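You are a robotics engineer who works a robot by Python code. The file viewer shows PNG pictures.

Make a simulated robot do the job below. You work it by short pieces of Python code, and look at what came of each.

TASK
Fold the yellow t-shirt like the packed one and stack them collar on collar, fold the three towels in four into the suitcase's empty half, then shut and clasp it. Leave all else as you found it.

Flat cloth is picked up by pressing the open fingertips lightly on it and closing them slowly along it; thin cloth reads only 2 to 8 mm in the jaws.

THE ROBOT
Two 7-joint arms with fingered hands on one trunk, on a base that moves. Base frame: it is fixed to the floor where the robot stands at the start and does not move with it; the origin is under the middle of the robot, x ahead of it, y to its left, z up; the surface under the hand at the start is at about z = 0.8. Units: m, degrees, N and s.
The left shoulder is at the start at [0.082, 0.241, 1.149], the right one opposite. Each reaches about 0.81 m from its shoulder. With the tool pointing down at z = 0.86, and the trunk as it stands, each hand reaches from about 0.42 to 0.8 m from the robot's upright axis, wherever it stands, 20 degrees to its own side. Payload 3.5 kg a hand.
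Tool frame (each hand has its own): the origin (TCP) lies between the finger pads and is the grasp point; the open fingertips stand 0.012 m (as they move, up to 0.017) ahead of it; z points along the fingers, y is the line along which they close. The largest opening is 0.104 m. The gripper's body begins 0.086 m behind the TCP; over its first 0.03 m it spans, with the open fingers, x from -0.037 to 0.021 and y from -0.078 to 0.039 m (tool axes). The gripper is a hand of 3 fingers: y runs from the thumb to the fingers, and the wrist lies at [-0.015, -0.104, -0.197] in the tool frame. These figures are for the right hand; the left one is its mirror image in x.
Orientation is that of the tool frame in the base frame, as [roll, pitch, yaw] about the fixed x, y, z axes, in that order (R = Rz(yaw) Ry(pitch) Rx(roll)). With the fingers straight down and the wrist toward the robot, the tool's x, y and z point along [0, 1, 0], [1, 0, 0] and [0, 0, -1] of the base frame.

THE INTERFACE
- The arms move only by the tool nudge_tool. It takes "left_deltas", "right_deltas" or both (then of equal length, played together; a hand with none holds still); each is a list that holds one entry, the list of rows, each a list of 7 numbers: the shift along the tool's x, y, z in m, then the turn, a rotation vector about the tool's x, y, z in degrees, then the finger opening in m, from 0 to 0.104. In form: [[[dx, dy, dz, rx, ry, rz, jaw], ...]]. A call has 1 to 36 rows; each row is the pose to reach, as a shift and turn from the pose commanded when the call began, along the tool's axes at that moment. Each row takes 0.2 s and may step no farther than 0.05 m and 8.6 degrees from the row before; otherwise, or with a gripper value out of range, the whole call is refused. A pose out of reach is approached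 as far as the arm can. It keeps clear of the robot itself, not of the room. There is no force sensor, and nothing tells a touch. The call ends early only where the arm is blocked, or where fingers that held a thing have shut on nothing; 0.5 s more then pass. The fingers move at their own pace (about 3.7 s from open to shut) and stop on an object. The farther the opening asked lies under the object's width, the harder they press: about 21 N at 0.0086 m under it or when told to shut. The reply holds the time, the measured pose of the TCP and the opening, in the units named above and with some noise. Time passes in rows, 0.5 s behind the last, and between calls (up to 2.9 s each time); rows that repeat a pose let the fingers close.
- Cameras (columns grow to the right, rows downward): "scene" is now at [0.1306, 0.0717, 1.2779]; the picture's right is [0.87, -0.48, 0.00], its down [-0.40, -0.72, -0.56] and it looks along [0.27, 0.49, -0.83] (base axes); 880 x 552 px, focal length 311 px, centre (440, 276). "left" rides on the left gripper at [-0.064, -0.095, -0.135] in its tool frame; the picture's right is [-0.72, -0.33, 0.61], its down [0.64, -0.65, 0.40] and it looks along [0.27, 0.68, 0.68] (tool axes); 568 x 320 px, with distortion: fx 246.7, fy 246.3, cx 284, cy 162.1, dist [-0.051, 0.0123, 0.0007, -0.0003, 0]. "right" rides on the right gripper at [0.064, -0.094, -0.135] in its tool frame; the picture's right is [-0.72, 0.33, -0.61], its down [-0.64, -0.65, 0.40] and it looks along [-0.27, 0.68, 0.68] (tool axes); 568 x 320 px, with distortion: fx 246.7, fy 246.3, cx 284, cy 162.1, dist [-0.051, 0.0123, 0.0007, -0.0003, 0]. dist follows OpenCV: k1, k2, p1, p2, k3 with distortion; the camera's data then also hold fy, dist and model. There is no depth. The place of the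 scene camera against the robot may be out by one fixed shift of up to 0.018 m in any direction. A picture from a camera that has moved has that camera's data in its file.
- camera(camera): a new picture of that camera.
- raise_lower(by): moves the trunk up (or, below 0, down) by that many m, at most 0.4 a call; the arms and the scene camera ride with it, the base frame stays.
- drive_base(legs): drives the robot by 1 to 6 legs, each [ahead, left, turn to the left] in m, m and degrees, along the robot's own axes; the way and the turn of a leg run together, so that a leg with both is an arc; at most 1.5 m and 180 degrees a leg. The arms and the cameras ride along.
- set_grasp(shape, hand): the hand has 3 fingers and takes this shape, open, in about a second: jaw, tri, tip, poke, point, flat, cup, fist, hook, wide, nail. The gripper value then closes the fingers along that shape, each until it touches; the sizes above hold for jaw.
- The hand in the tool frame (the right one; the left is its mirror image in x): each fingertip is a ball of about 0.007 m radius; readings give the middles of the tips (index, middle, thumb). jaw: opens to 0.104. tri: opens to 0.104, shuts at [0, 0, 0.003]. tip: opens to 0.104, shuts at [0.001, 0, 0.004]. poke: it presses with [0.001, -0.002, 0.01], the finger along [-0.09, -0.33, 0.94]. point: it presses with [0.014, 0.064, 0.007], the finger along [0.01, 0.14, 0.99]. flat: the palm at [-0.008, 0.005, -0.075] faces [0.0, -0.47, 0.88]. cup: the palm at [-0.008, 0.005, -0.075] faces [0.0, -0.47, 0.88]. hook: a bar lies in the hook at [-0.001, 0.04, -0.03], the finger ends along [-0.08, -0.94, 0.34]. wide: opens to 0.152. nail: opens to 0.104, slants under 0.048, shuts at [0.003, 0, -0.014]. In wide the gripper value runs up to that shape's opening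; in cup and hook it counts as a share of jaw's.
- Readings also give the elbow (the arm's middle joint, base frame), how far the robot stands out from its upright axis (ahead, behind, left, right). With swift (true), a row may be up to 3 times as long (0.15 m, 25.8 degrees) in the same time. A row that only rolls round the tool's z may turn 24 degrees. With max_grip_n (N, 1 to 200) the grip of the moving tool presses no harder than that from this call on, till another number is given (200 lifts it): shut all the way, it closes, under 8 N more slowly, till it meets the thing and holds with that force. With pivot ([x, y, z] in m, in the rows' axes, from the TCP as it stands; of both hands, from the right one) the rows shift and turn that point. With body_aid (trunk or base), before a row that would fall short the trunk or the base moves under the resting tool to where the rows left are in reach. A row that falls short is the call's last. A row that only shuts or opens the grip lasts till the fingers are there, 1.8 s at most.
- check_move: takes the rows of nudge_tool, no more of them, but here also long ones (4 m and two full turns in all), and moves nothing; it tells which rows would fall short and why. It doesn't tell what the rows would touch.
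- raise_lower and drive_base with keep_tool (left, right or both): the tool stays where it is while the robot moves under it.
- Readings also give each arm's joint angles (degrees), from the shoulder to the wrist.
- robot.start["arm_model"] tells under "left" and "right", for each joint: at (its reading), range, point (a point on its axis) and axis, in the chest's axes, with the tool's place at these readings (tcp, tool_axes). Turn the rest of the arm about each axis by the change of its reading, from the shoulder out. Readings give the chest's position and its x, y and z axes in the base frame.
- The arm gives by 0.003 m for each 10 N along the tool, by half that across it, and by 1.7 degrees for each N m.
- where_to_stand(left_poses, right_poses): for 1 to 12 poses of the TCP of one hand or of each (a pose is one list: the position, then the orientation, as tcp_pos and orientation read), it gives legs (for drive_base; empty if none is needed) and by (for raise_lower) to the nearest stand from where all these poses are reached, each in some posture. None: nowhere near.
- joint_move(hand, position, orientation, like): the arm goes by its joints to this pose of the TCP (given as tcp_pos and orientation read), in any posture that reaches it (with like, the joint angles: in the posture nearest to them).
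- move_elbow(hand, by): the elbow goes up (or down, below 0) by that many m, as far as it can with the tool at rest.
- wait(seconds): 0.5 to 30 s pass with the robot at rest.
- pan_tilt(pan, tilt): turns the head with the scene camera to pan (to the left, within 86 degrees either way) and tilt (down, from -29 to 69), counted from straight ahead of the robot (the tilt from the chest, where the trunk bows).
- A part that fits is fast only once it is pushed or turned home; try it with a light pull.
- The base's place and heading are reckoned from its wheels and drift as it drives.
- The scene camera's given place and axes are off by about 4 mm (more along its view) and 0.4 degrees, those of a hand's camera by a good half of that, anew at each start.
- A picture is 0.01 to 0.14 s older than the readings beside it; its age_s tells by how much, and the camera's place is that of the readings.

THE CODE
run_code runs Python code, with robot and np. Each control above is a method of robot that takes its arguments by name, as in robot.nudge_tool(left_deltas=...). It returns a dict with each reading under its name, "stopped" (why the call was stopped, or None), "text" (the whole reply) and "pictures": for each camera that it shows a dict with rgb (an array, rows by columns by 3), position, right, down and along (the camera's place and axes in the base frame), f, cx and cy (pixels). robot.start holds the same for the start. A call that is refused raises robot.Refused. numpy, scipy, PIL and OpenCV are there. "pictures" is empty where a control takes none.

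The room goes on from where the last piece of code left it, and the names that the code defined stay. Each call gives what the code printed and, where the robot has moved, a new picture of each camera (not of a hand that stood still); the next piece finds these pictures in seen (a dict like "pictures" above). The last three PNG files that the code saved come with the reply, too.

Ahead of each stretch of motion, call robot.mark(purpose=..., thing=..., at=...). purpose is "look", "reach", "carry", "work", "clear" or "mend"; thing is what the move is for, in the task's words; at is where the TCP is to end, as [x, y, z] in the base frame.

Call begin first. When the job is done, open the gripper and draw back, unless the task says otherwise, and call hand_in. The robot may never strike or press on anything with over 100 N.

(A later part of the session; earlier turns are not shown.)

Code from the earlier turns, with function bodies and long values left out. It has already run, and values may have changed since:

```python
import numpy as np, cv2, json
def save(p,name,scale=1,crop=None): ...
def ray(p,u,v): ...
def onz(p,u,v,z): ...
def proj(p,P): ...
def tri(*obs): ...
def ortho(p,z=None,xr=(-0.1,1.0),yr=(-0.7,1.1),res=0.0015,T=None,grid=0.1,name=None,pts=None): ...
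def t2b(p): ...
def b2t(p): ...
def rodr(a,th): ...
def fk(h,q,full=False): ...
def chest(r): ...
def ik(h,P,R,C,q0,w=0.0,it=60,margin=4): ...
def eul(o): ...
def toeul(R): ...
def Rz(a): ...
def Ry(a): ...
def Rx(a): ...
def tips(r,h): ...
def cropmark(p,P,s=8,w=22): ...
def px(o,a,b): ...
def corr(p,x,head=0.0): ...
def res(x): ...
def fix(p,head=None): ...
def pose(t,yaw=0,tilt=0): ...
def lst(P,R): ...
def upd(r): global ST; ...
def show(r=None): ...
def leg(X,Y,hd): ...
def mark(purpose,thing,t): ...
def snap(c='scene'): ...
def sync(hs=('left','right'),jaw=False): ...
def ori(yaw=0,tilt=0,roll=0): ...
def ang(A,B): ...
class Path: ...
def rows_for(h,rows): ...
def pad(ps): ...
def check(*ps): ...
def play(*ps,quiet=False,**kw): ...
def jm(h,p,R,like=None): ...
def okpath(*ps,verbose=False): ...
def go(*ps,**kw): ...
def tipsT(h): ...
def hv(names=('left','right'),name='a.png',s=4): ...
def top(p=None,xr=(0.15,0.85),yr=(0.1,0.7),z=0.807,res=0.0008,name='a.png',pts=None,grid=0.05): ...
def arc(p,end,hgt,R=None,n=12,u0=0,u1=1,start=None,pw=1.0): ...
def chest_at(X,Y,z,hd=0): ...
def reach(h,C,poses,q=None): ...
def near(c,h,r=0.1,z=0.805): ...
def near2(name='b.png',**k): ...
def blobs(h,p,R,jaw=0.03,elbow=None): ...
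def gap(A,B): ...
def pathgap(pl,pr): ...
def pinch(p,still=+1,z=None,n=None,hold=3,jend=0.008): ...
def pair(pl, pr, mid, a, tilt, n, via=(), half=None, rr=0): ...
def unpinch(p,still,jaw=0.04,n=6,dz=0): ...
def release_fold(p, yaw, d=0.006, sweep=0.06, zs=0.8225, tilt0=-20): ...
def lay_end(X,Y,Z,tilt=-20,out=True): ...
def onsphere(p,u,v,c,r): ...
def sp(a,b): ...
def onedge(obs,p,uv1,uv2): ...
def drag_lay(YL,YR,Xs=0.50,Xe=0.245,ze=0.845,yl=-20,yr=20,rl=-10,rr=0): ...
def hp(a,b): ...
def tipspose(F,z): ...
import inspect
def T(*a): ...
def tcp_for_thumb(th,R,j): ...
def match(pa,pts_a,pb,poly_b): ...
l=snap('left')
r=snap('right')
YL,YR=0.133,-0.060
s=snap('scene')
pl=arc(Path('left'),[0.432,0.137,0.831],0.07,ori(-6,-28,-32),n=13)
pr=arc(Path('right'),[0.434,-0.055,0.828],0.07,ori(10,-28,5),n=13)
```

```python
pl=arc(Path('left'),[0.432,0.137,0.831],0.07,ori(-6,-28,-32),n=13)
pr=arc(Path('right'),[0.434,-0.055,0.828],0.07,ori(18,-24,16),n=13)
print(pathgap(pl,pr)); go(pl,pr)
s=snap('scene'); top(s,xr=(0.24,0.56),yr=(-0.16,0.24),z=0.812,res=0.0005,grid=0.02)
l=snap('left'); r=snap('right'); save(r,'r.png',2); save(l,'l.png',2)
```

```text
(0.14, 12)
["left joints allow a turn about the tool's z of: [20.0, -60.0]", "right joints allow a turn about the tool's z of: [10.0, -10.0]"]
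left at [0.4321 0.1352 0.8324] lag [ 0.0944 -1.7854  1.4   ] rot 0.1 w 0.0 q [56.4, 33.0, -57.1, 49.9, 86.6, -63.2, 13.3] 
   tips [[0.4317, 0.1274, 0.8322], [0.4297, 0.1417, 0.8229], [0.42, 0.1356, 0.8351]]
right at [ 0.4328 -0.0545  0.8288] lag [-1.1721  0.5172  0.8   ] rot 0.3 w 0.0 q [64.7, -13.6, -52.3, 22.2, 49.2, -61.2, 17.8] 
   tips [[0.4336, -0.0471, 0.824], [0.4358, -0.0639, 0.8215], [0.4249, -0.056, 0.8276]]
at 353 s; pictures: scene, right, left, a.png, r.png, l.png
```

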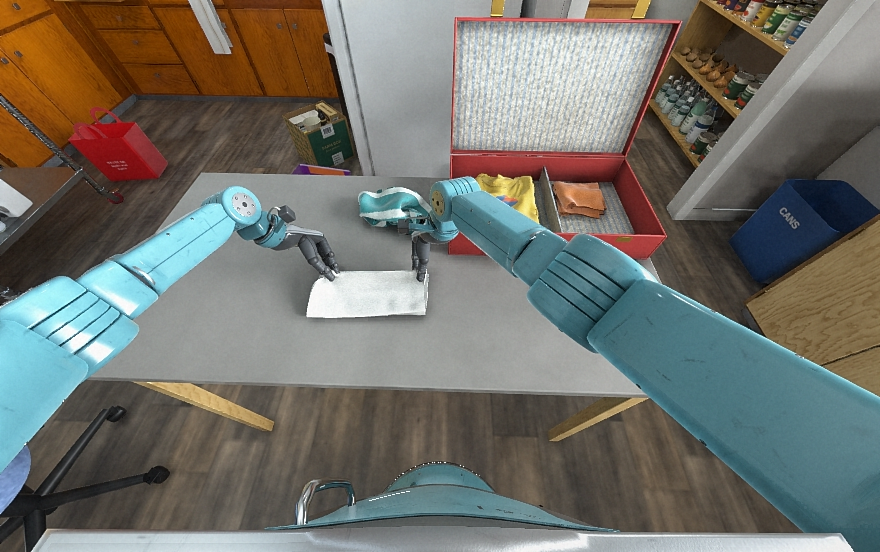

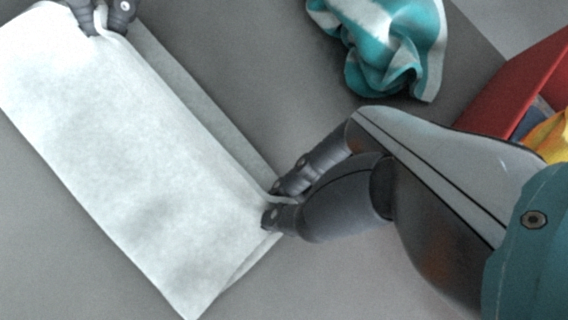

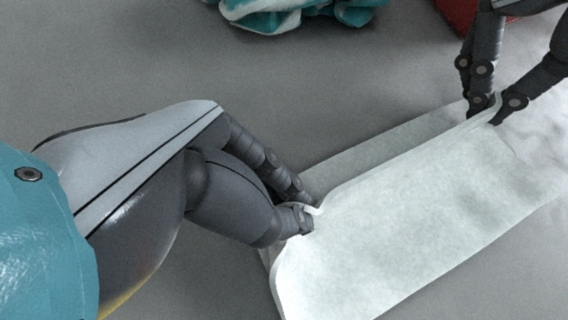

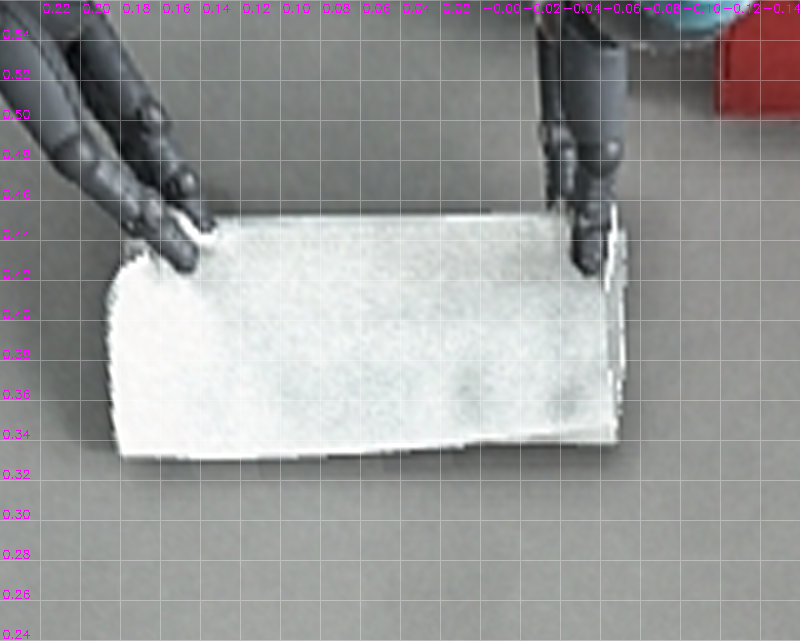

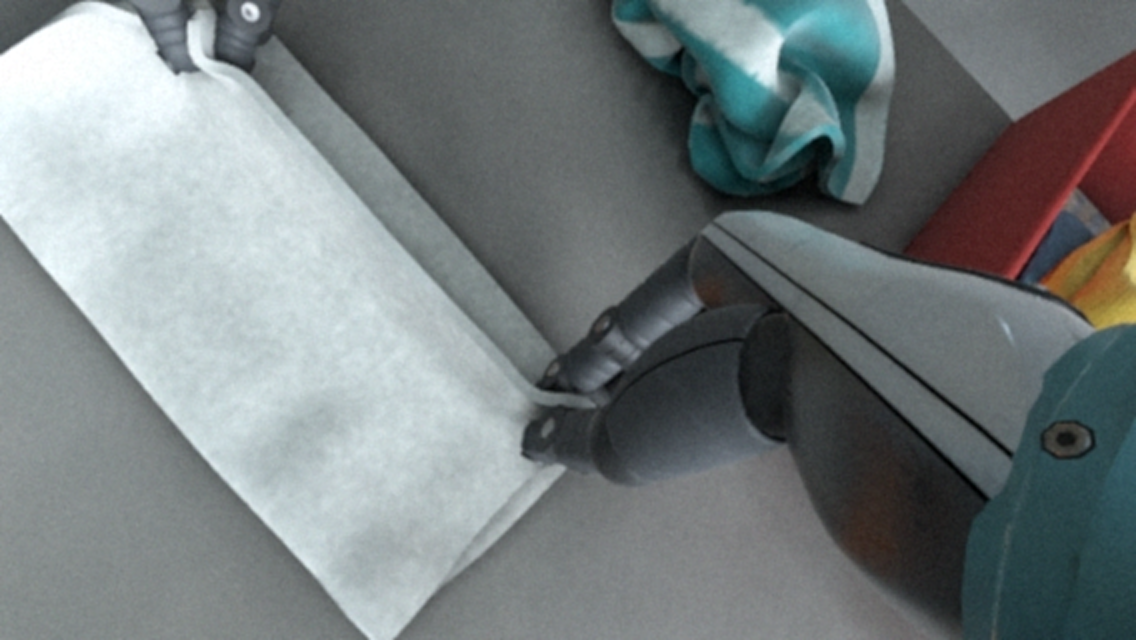

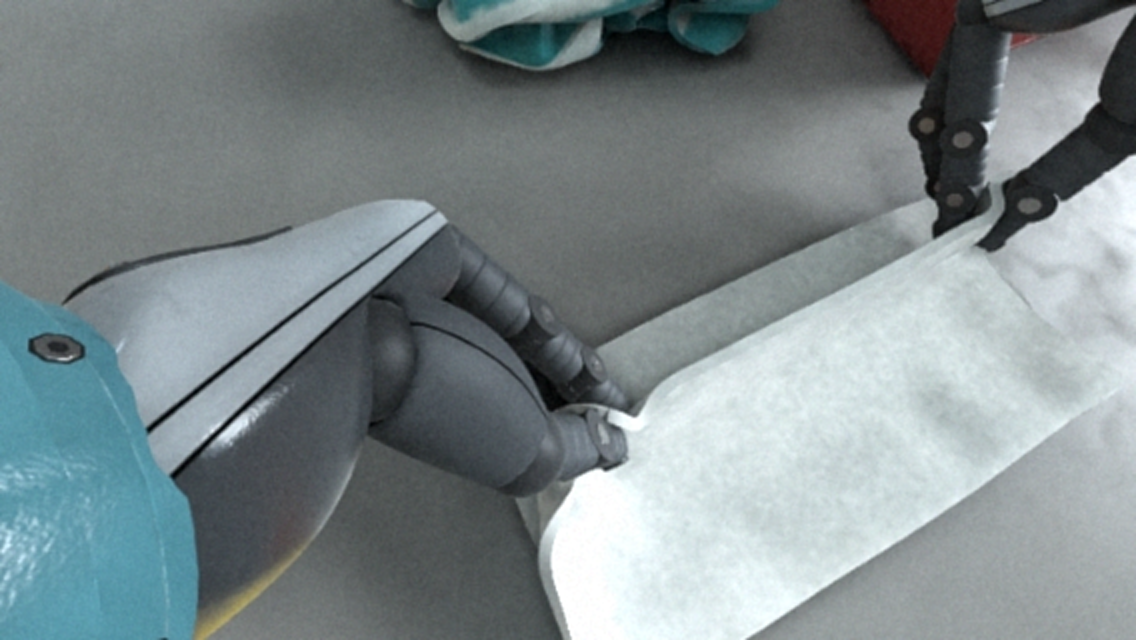

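```python
mark('clear','grey towel',[0.46,-0.10,0.90])
pl=Path('left'); pr=Path('right')
for p,(yw,t0,ro),zs,dy in ((pl,(-6,-28,-32),0.836,0.0),(pr,(18,-24,16),0.832,-0.003)):
    p0=p.last[0].copy()
    for i,jj in enumerate([0.014,0.02,0.026,0.032,0.036]):
        u=(i+1)/5; q=p0+[0.024*u,dy*min(1,2*u),0]; q[2]=p0[2]+(zs-p0[2])*u; p.add(q,ori(yw,t0*(1-u)+0*u,ro*(1-0.3*u)),jj)
    p.by([0.03,0,0.006],n=3,ease=False)
pl.to([0.47,0.20,0.93],ori(-20,10,-15),0.045,via=[[0.492,0.145,0.865]],n=7)
pr.to([0.44,-0.10,0.92],ori(50,10,10),0.05,via=[[0.485,-0.06,0.862]],n=7)
print(pathgap(pl,pr)); go(pl,pr)
s=snap('scene'); top(s,xr=(0.24,0.56),yr=(-0.16,0.24),z=0.812,res=0.0005,grid=0.02)
l=snap('left'); r=snap('right'); save(r,'r.png',2); save(l,'l.png',2)
```

```text
(0.135, 4)
["left joints allow a turn about the tool's z of: [60.0, -150.0]", "right joints allow a turn about the tool's z of: [140.0, -50.0]"]
left at [0.469  0.1995 0.931 ] lag [-1.0271 -0.4998  1.    ] rot 0.4 w 0.0446 q [50.0, 54.1, -51.3, 80.2, 86.2, -39.6, -7.8] 
   tips [[0.4937, 0.1834, 0.934], [0.5012, 0.1991, 0.9302], [0.4396, 0.2095, 0.9223]]
right at [ 0.4402 -0.1005  0.9204] lag [ 0.1814 -0.4537  0.4   ] rot 0.5 w 0.0488 q [59.3, 21.3, -64.5, 77.9, 68.1, -45.4, -4.0] 
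   tips [[0.456, -0.0715, 0.9237], [0.4693, -0.0819, 0.9203], [0.4206, -0.1234, 0.9119]]
at 357 s; pictures: scene, right, left, a.png, r.png, l.png
```

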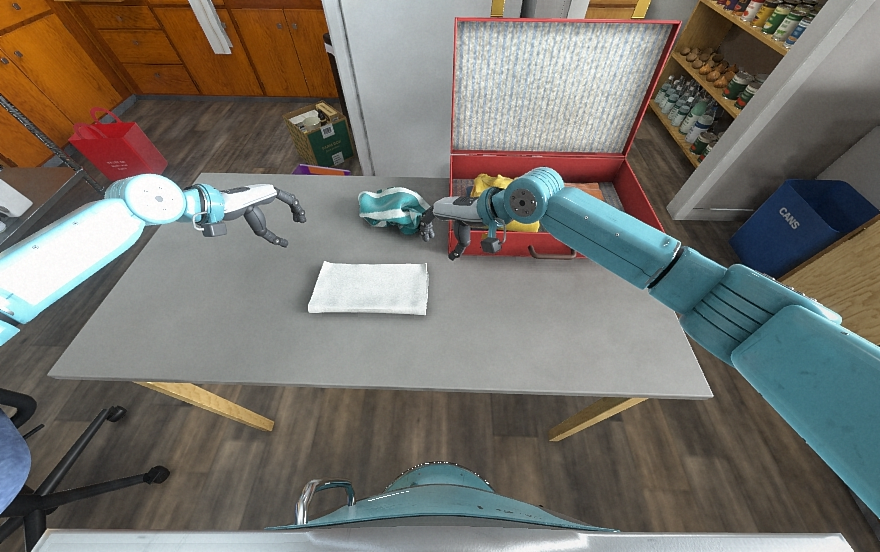

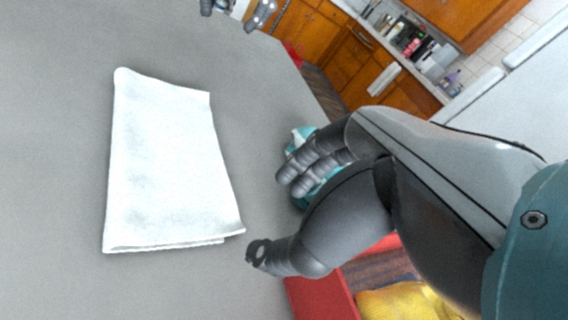

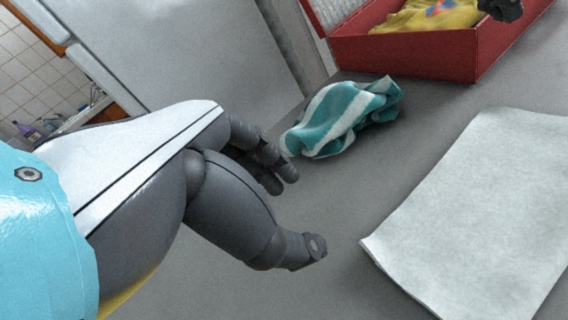

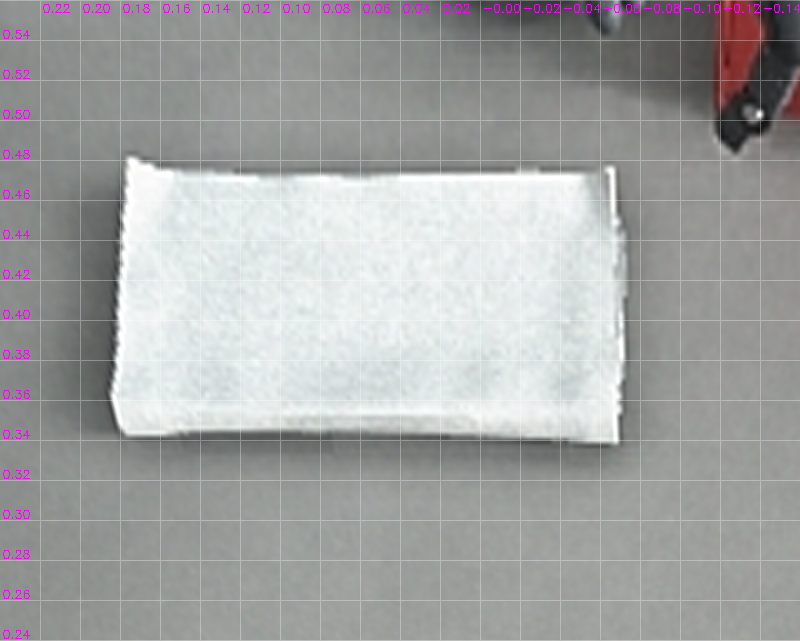

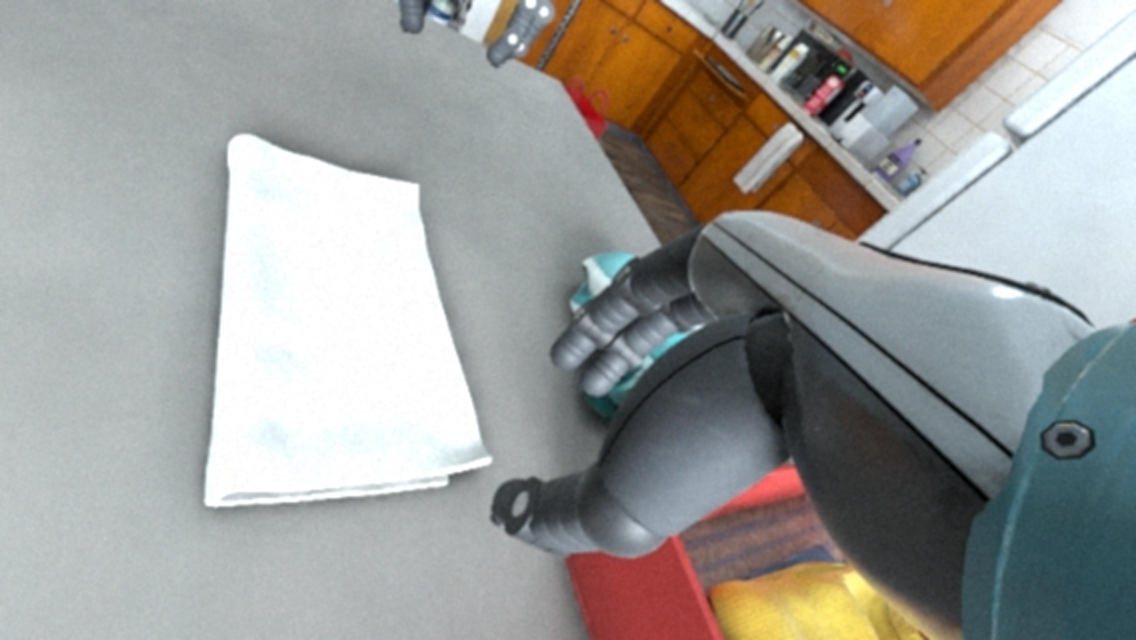

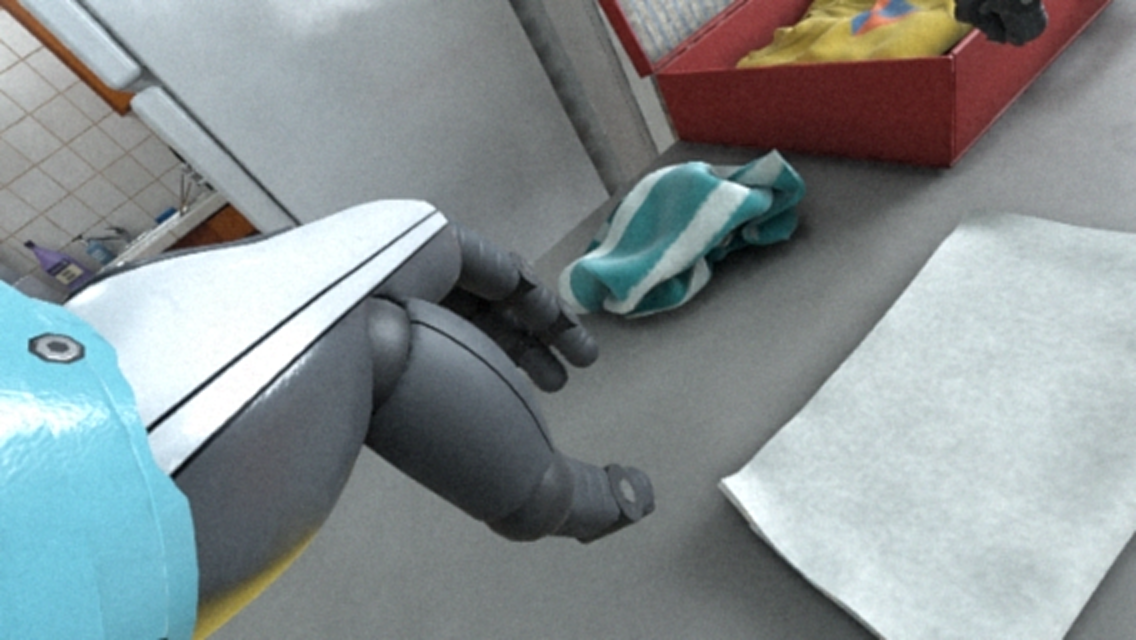

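```python
sync(['left'])
mark('reach','grey towel',[0.402,0.141,0.812])
pl=Path('left').to([0.402,0.141,0.828],ori(-90,0),0.044,via=[[0.415,0.155,0.875]],n=13)
pl.to([0.402,0.141,0.8118],n=3).hold(1)
pr=Path('right').to([0.38,-0.30,0.95],ori(30,15,15),0.045,n=12).hold(5)
print(pathgap(pl,pr)); go(pl,pr)
l=snap('left'); save(l,'l.png',2)
```

```text
(0.248, 0)
["left joints allow a turn about the tool's z of: [20.0, -220.0]", "right joints allow a turn about the tool's z of: [160.0, 0.0]"]
left at [0.4034 0.1403 0.8166] lag [ 1.382  -0.7138  4.8   ] rot 0.5 w 0.0438 q [54.5, 33.2, -57.1, 52.3, 97.7, -70.9, -88.6] 
   tips [[0.3983, 0.1118, 0.8127], [0.4139, 0.1115, 0.8129], [0.4041, 0.1695, 0.8131]]
right at [ 0.3793 -0.3004  0.9506] lag [-0.6503 -0.4202  0.6   ] rot 0.2 w 0.0453 q [42.1, 60.5, -53.1, 109.1, 69.1, -33.2, 11.6] 
   tips [[0.4008, -0.2806, 0.9557], [0.4107, -0.2935, 0.9517], [0.3545, -0.3138, 0.9401]]
at 361 s; pictures: scene, right, left, l.png
```

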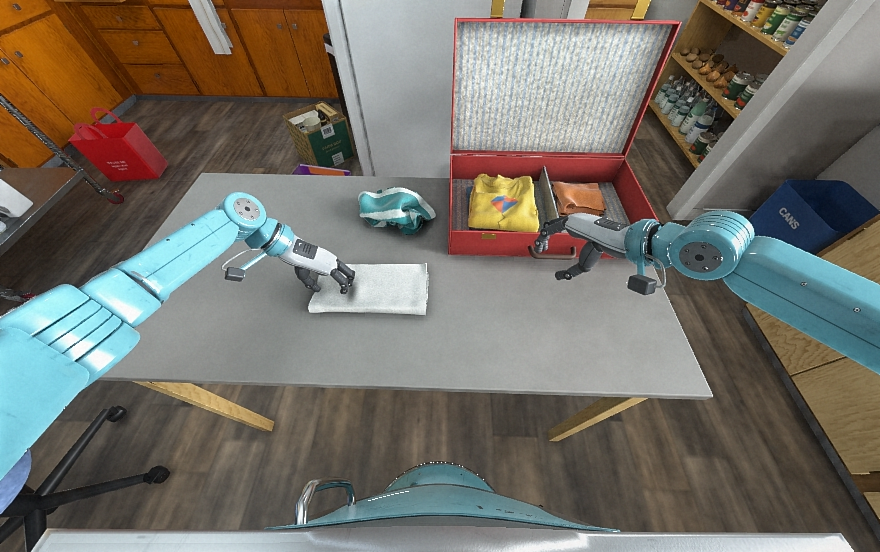

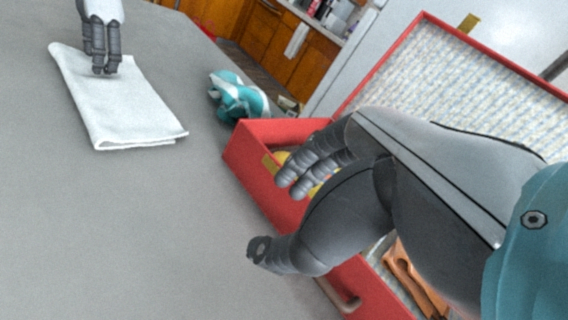

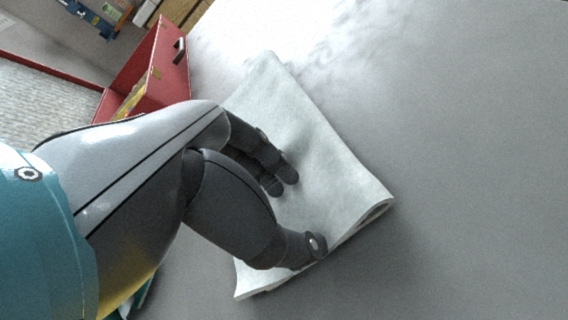

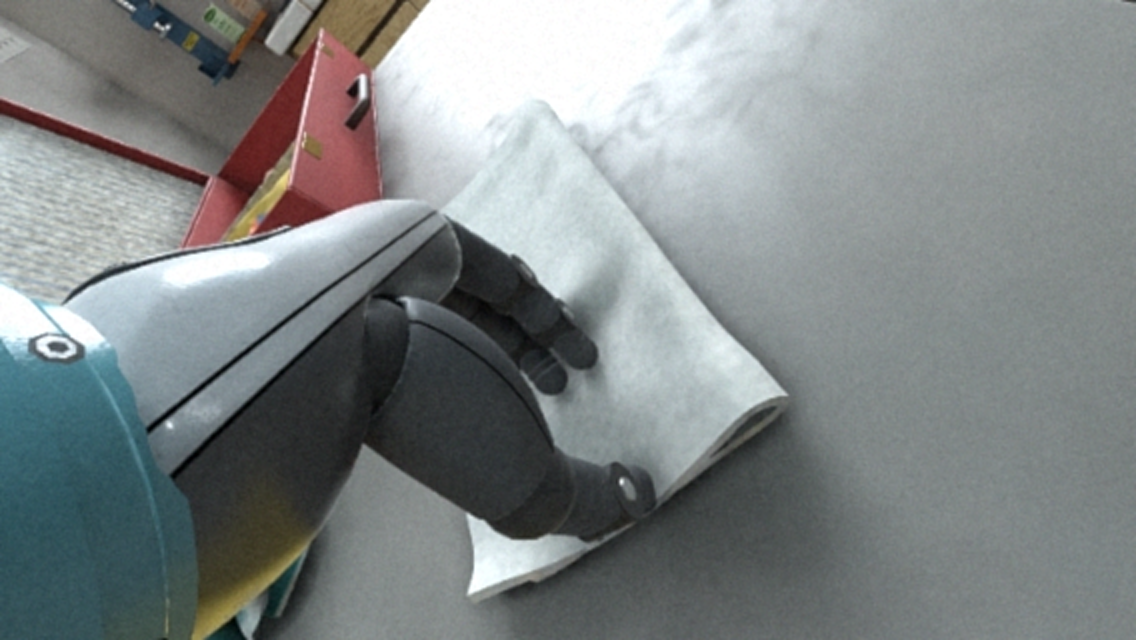

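```python
pl=Path('left'); pinch(pl,0.6,z=0.8122,n=9,hold=2,jend=0.012); go(pl)
l=snap('left'); save(l,'l.png',2); r=snap('right'); save(r,'r.png',5,crop=(30,0,210,160))
```

```text
["left joints allow a turn about the tool's z of: [20.0, -220.0]"]
left at [0.4038 0.1313 0.8166] lag [ 1.7914 -0.0945  4.4   ] rot 0.6 w 0.012 q [54.3, 32.8, -57.2, 53.4, 97.1, -70.1, -87.3] 
   tips [[0.3975, 0.1195, 0.8123], [0.4148, 0.1195, 0.8136], [0.403, 0.1394, 0.8154]]
at 364 s; pictures: scene, left, l.png, r.png
```

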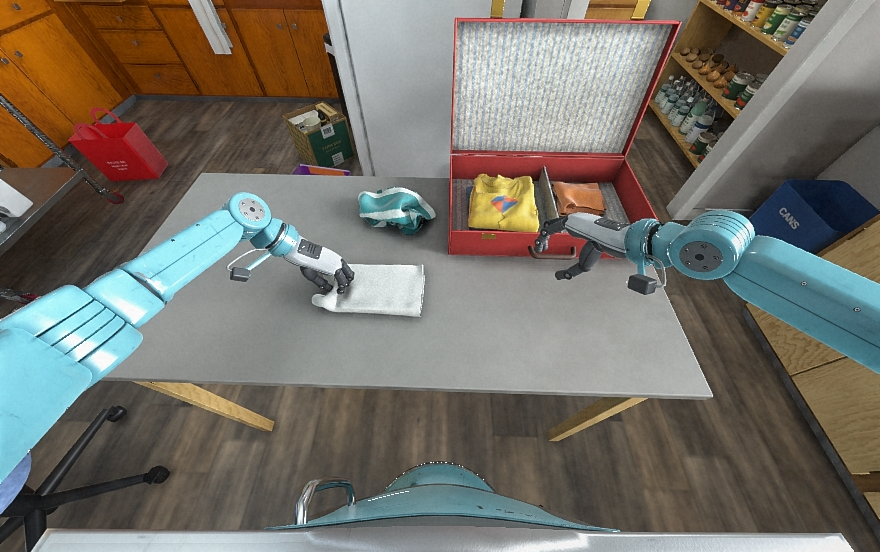

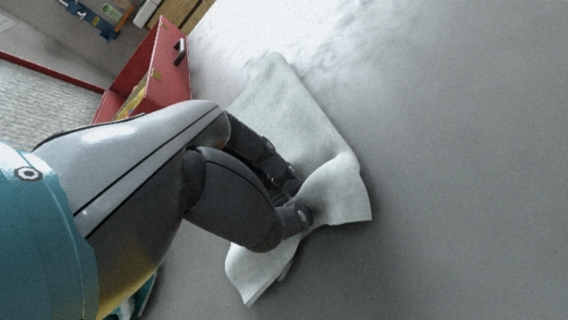

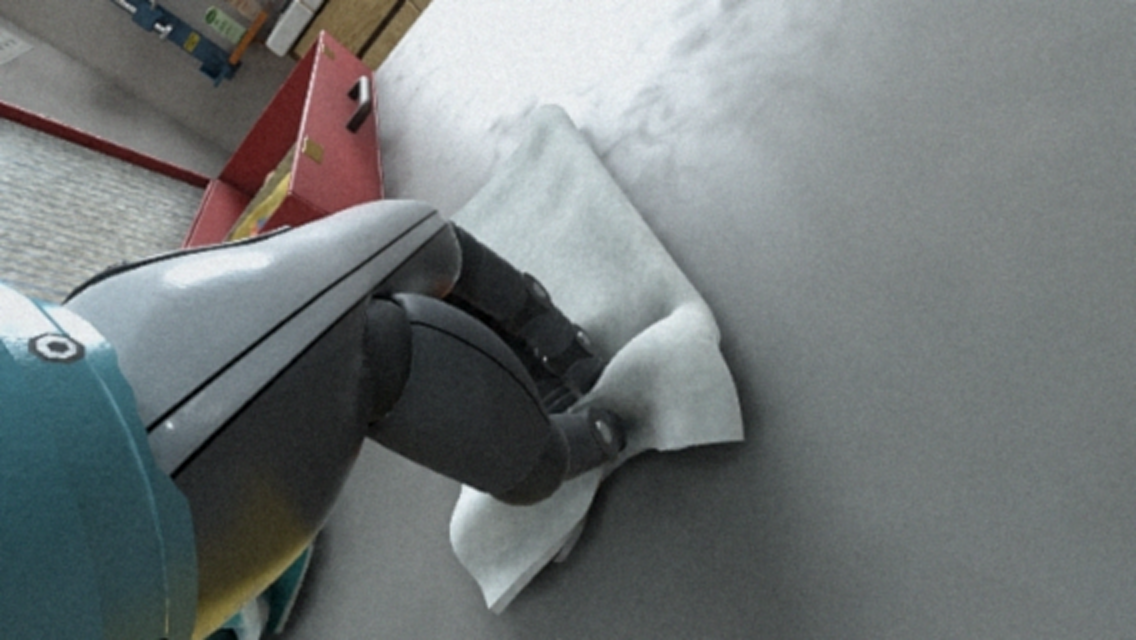

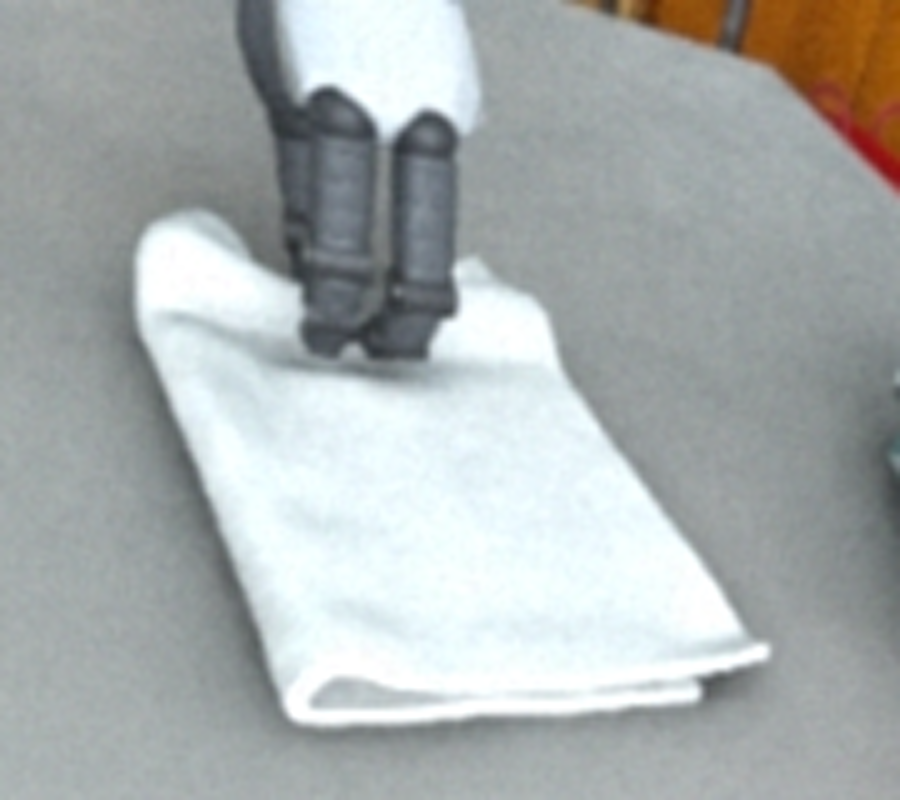

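```python
s=snap('scene')
for uv in [(424.5,265),(422,317.5)]: print(b2t(onz(s,*uv,0.81)))
for uv in [(30+285/5,718/5),(30+700/5,695/5),(30+770/5,652/5)]: print(b2t(onz(r,*uv,0.806)))
mark('work','grey towel',[0.398,0.005,0.84])
pl=arc(Path('left'),[0.398,0.008,0.842],0.065,ori(-90,-22),n=12)
go(pl)
s=snap('scene'); top(s,xr=(0.28,0.52),yr=(-0.14,0.16),z=0.815,res=0.0004,grid=0.02)
l=snap('left'); save(l,'l.png',2); r=snap('right'); save(r,'r.png',5,crop=(30,0,230,170))
```

```text
[ 0.4709 -0.0625  0.81  ]
[ 0.3325 -0.062   0.81  ]
[ 0.3427 -0.0625  0.806 ]
[ 0.4502 -0.0695  0.806 ]
[ 0.4837 -0.052   0.806 ]
["left joints allow a turn about the tool's z of: [30.0, -170.0]"]
left at [0.3985 0.0078 0.842 ] lag [ 0.5022 -0.2237  0.    ] rot 0.5 w 0.0083 q [64.3, 18.4, -73.6, 65.7, 72.1, -72.4, -47.7] 
   tips [[0.3923, -0.0012, 0.8341], [0.4093, -0.0001, 0.8359], [0.3975, 0.017, 0.844]]
at 367 s; pictures: scene, left, a.png, l.png, r.png
```

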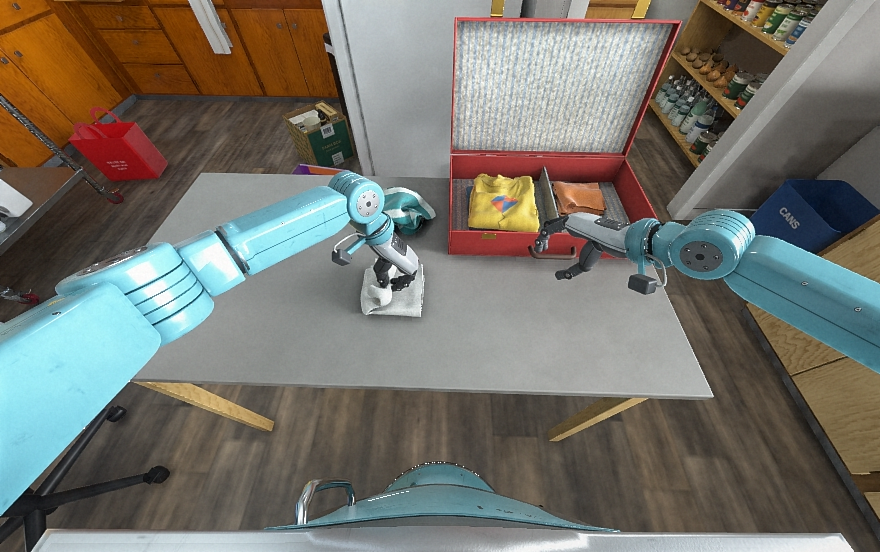

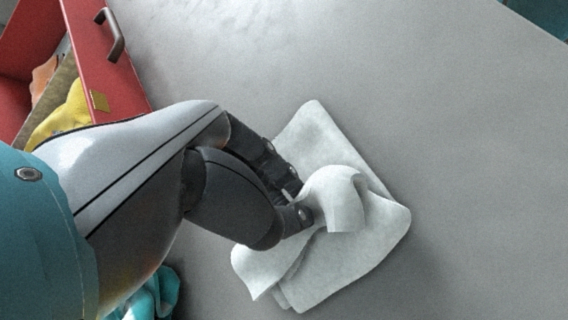

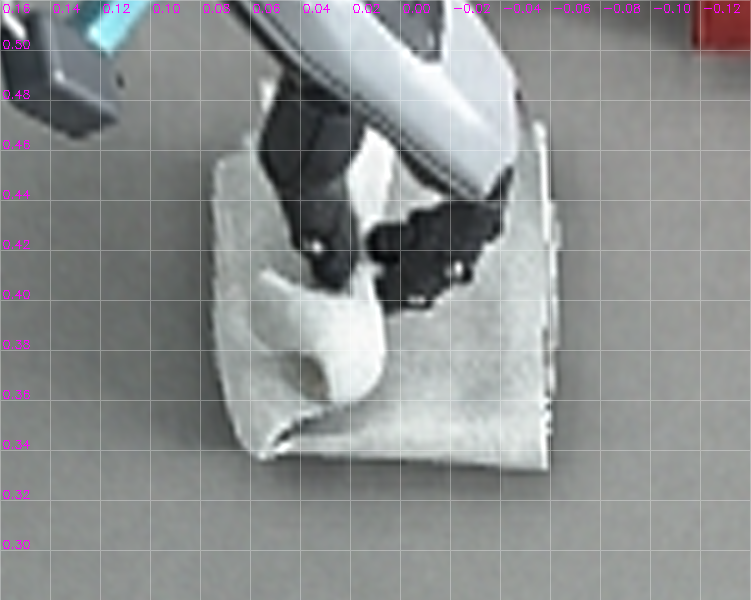

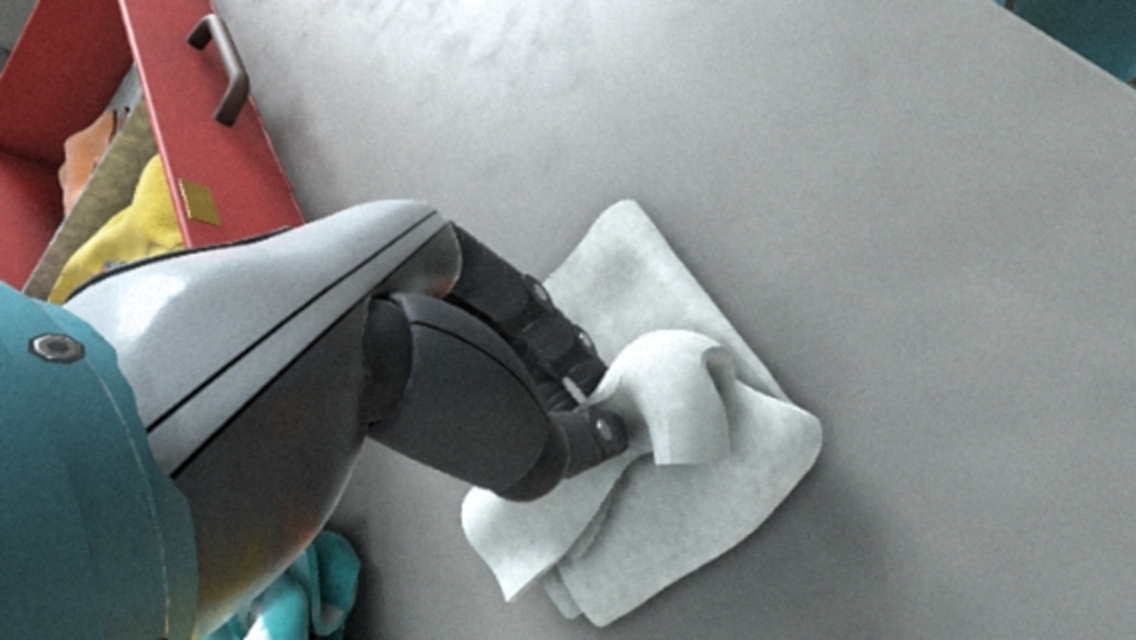

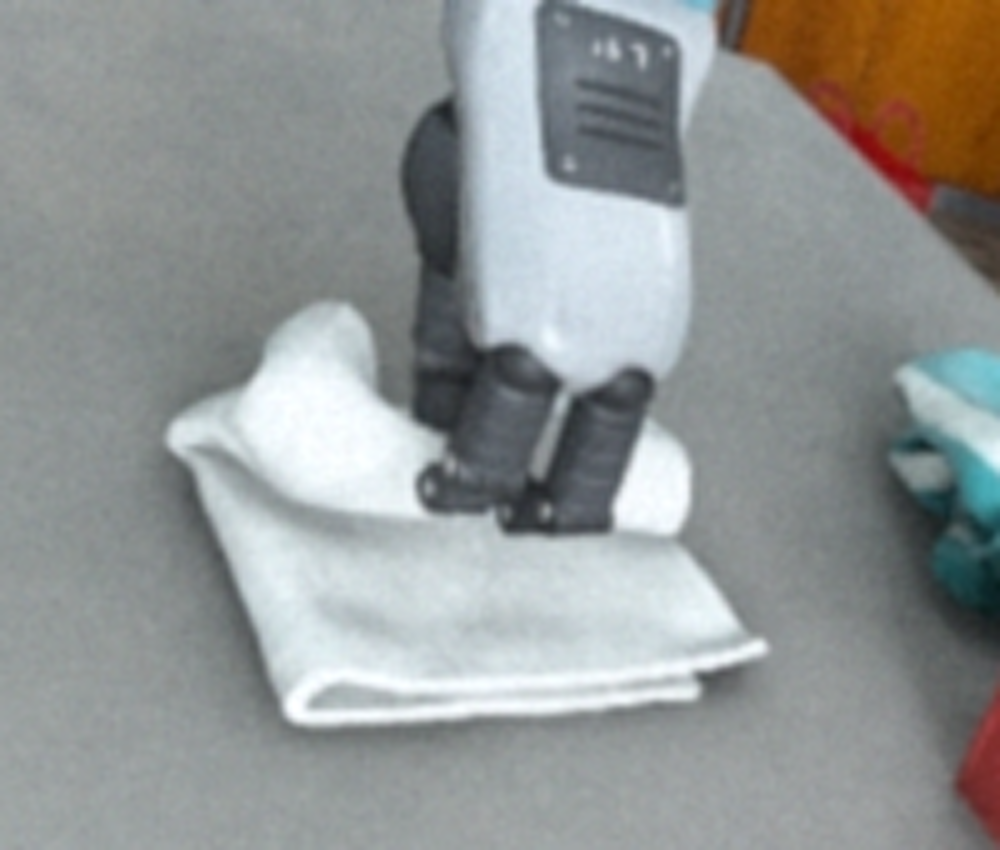

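```python
mark('work','grey towel',[0.399,-0.075,0.846])
pl=Path('left').to([0.399,-0.011,0.839],ori(-90,-22),n=3)
p0=pl.last[0].copy()
for i,jj in enumerate([0.018,0.024,0.03,0.036,0.042]):
    u=(i+1)/5; pl.add(p0+[0,-0.028*u,0.006*u],ori(-90,-22+16*u),jj)
pl.by([0,-0.035,0.0],n=4,ease=False)
pl.to([0.40,-0.03,0.93],ori(-90,15),0.055,via=[[0.399,-0.078,0.875]],n=7)
go(pl)
s=snap('scene'); top(s,xr=(0.28,0.52),yr=(-0.14,0.16),z=0.82,res=0.0004,grid=0.02)
l=snap('left'); save(l,'l.png',2); r=snap('right'); save(r,'r.png',5,crop=(30,0,230,170))
```

```text
["left joints allow a turn about the tool's z of: [60.0, -150.0]"]
left at [ 0.3996 -0.0294  0.9305] lag [-0.4095  0.5658  0.5   ] rot 0.6 w 0.0523 q [56.5, 27.8, -54.1, 73.4, 99.5, -66.3, -65.9] 
   tips [[0.3933, -0.0629, 0.9349], [0.4107, -0.0633, 0.9357], [0.4014, 0.0036, 0.918]]
at 371 s; pictures: scene, left, a.png, l.png, r.png
```

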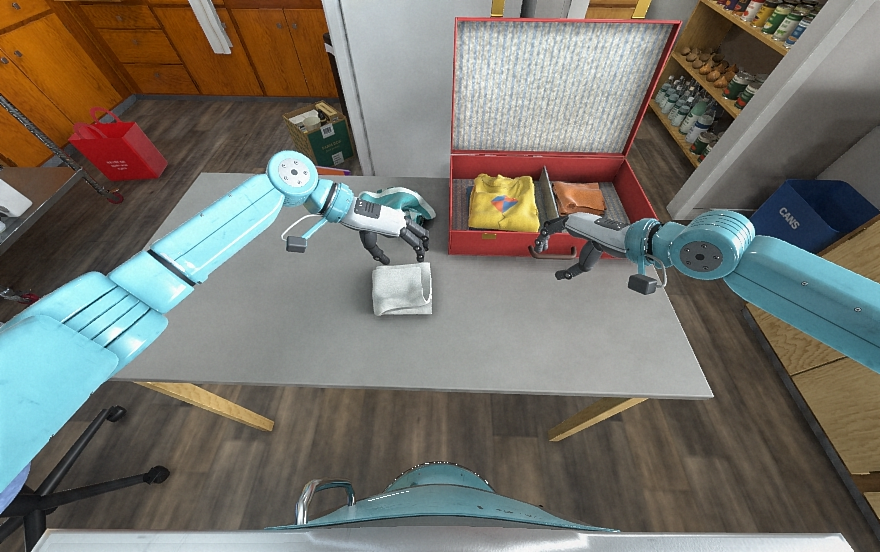

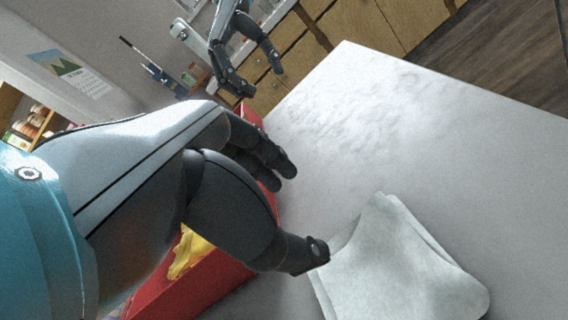

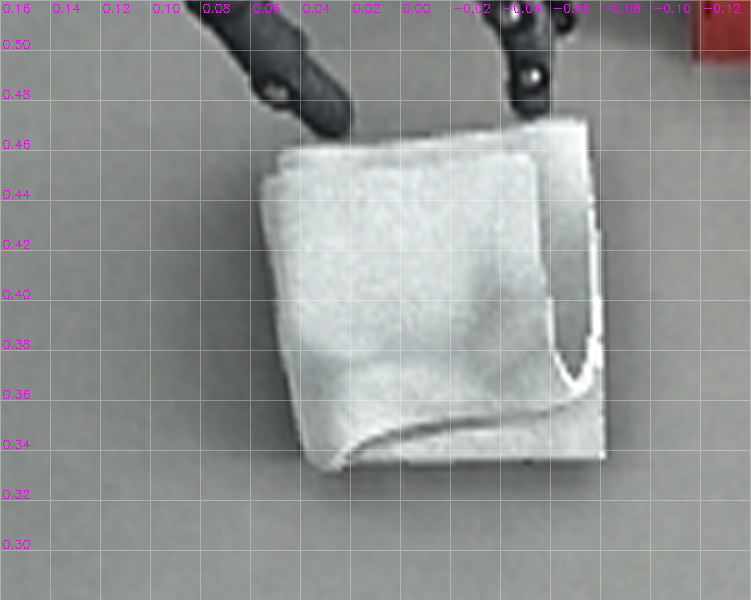

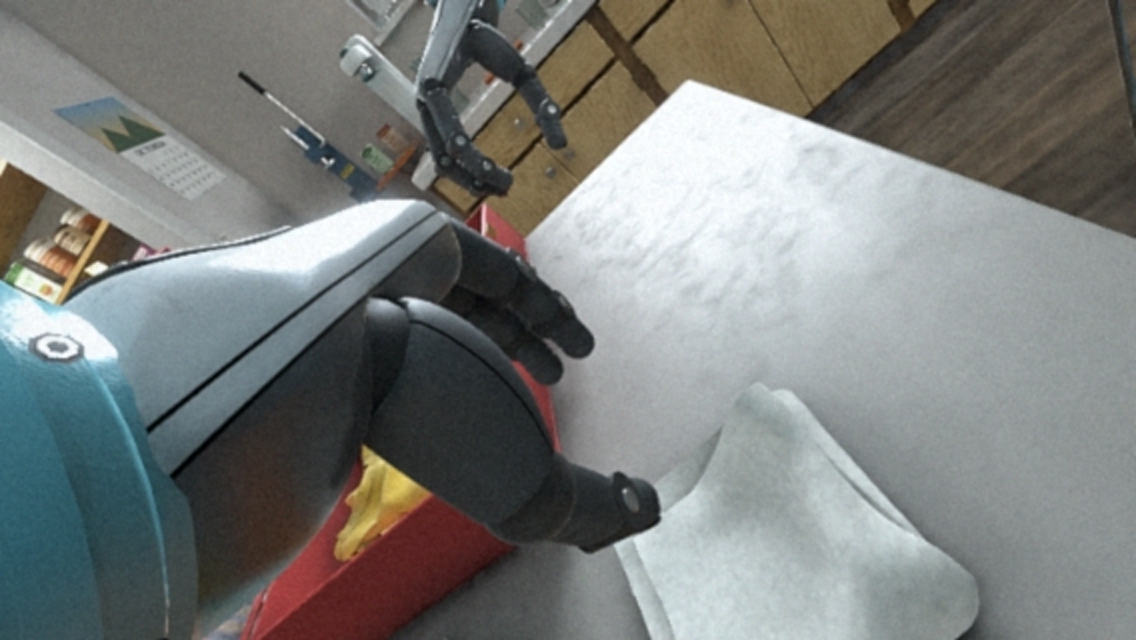

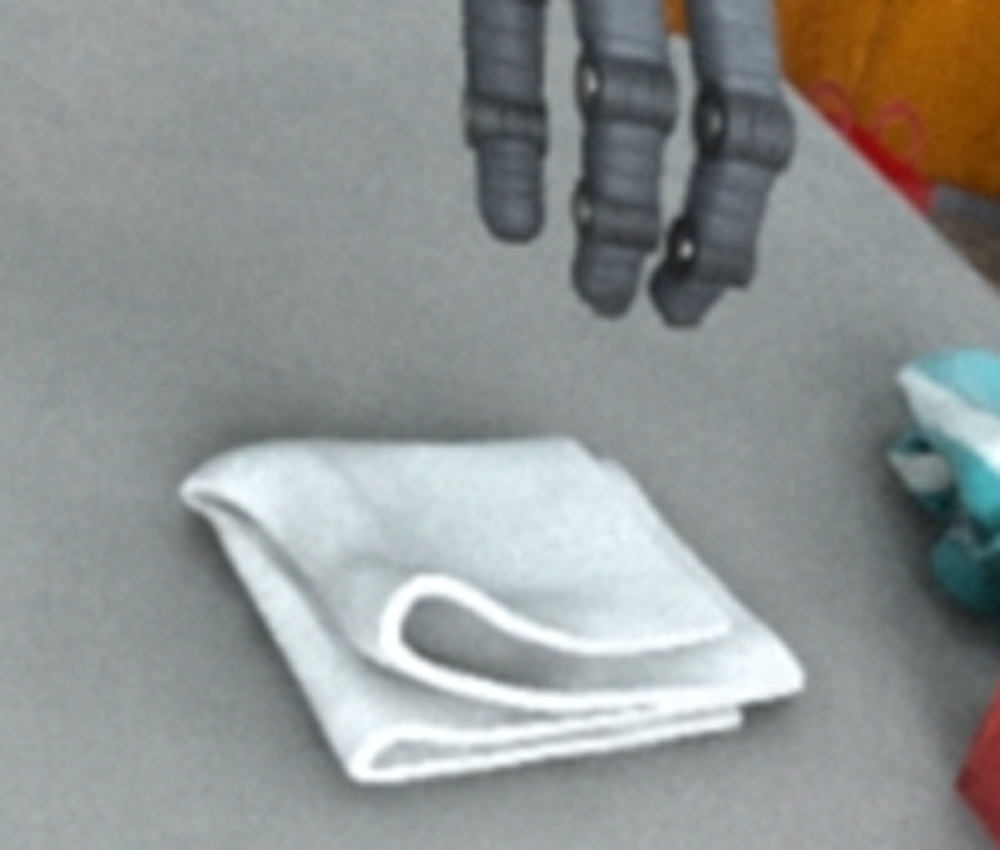

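```python
s=snap('scene'); l=snap('left'); r=snap('right')
print('near fold corner',T((s,377,315.5),(r,30+183/5,493/5),(l,490,298)))
print('far fold corner',T((s,373,272),(r,30+575/5,438/5)))
print('top far right',T((s,421,267),(r,30+730/5,632/5)))
print('tube top',T((s,421,293),(r,30+430/5,578/5)))
top(s,xr=(0.48,0.84),yr=(-0.63,-0.30),z=0.825,res=0.0005,grid=0.02,name='b.png')
save(s,'s.png',8,crop=(350,240,460,335))
```

```text
near fold corner (array([0.3407, 0.0328, 0.8068]), ([0.002022751619564262, 0.00419248291723792, 0.0024522289410925015],))
far fold corner (array([0.4552, 0.0554, 0.8141]), ([0.00676205932596042, 0.006762059325960411],))
top far right (array([ 0.4623, -0.0552,  0.8176]), ([0.002494096094121306, 0.002494096094121378],))
tube top (array([ 0.3717, -0.06  ,  0.8465]), ([0.0012665141100575326, 0.0012665141100574556],))
at 371 s; pictures: b.png, s.png
```

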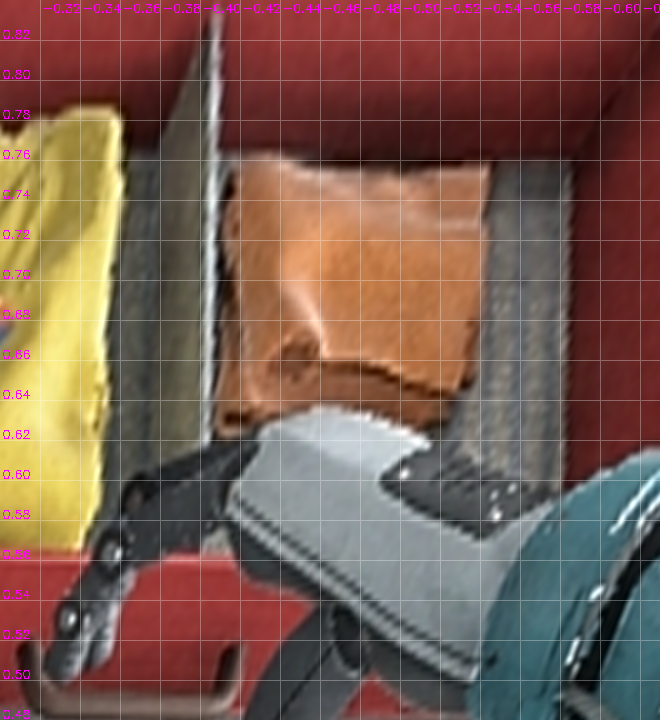

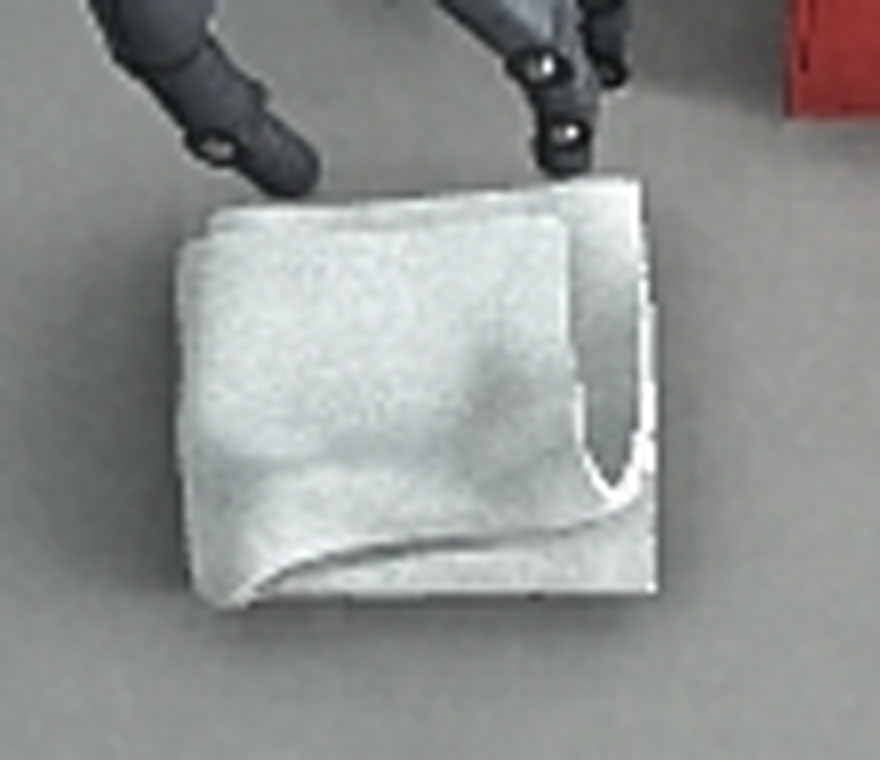

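```python
Rg=ori(-82,36); j=0.062
th=np.array([0.402,0.047,0.8106])
mark('reach','grey towel',tcp_for_thumb(th,Rg,j))
pl=Path('left').to(tcp_for_thumb([0.400,0.066,0.813],Rg,j),Rg,j,via=[tcp_for_thumb([0.398,0.062,0.875],Rg,j)],n=10).to(tcp_for_thumb(th,Rg,j),n=3)
go(pl)
l=snap('left'); save(l,'l.png',3,crop=(200,80,480,320)); s=snap('scene'); save(s,'s.png',8,crop=(340,240,450,335))
```

```text
["left joints allow a turn about the tool's z of: [10.0, -50.0]"]
left at [0.4061 0.0178 0.8355] lag [0.0099 0.1707 0.2477] rot 0.1 w 0.0626 q [42.8, 21.6, -37.0, 43.6, 117.4, -70.7, -104.3] 
   tips [[0.405, -0.0162, 0.8545], [0.4203, -0.0137, 0.8545], [0.4018, 0.0471, 0.8098]]
at 375 s; pictures: scene, left, l.png, s.png
```

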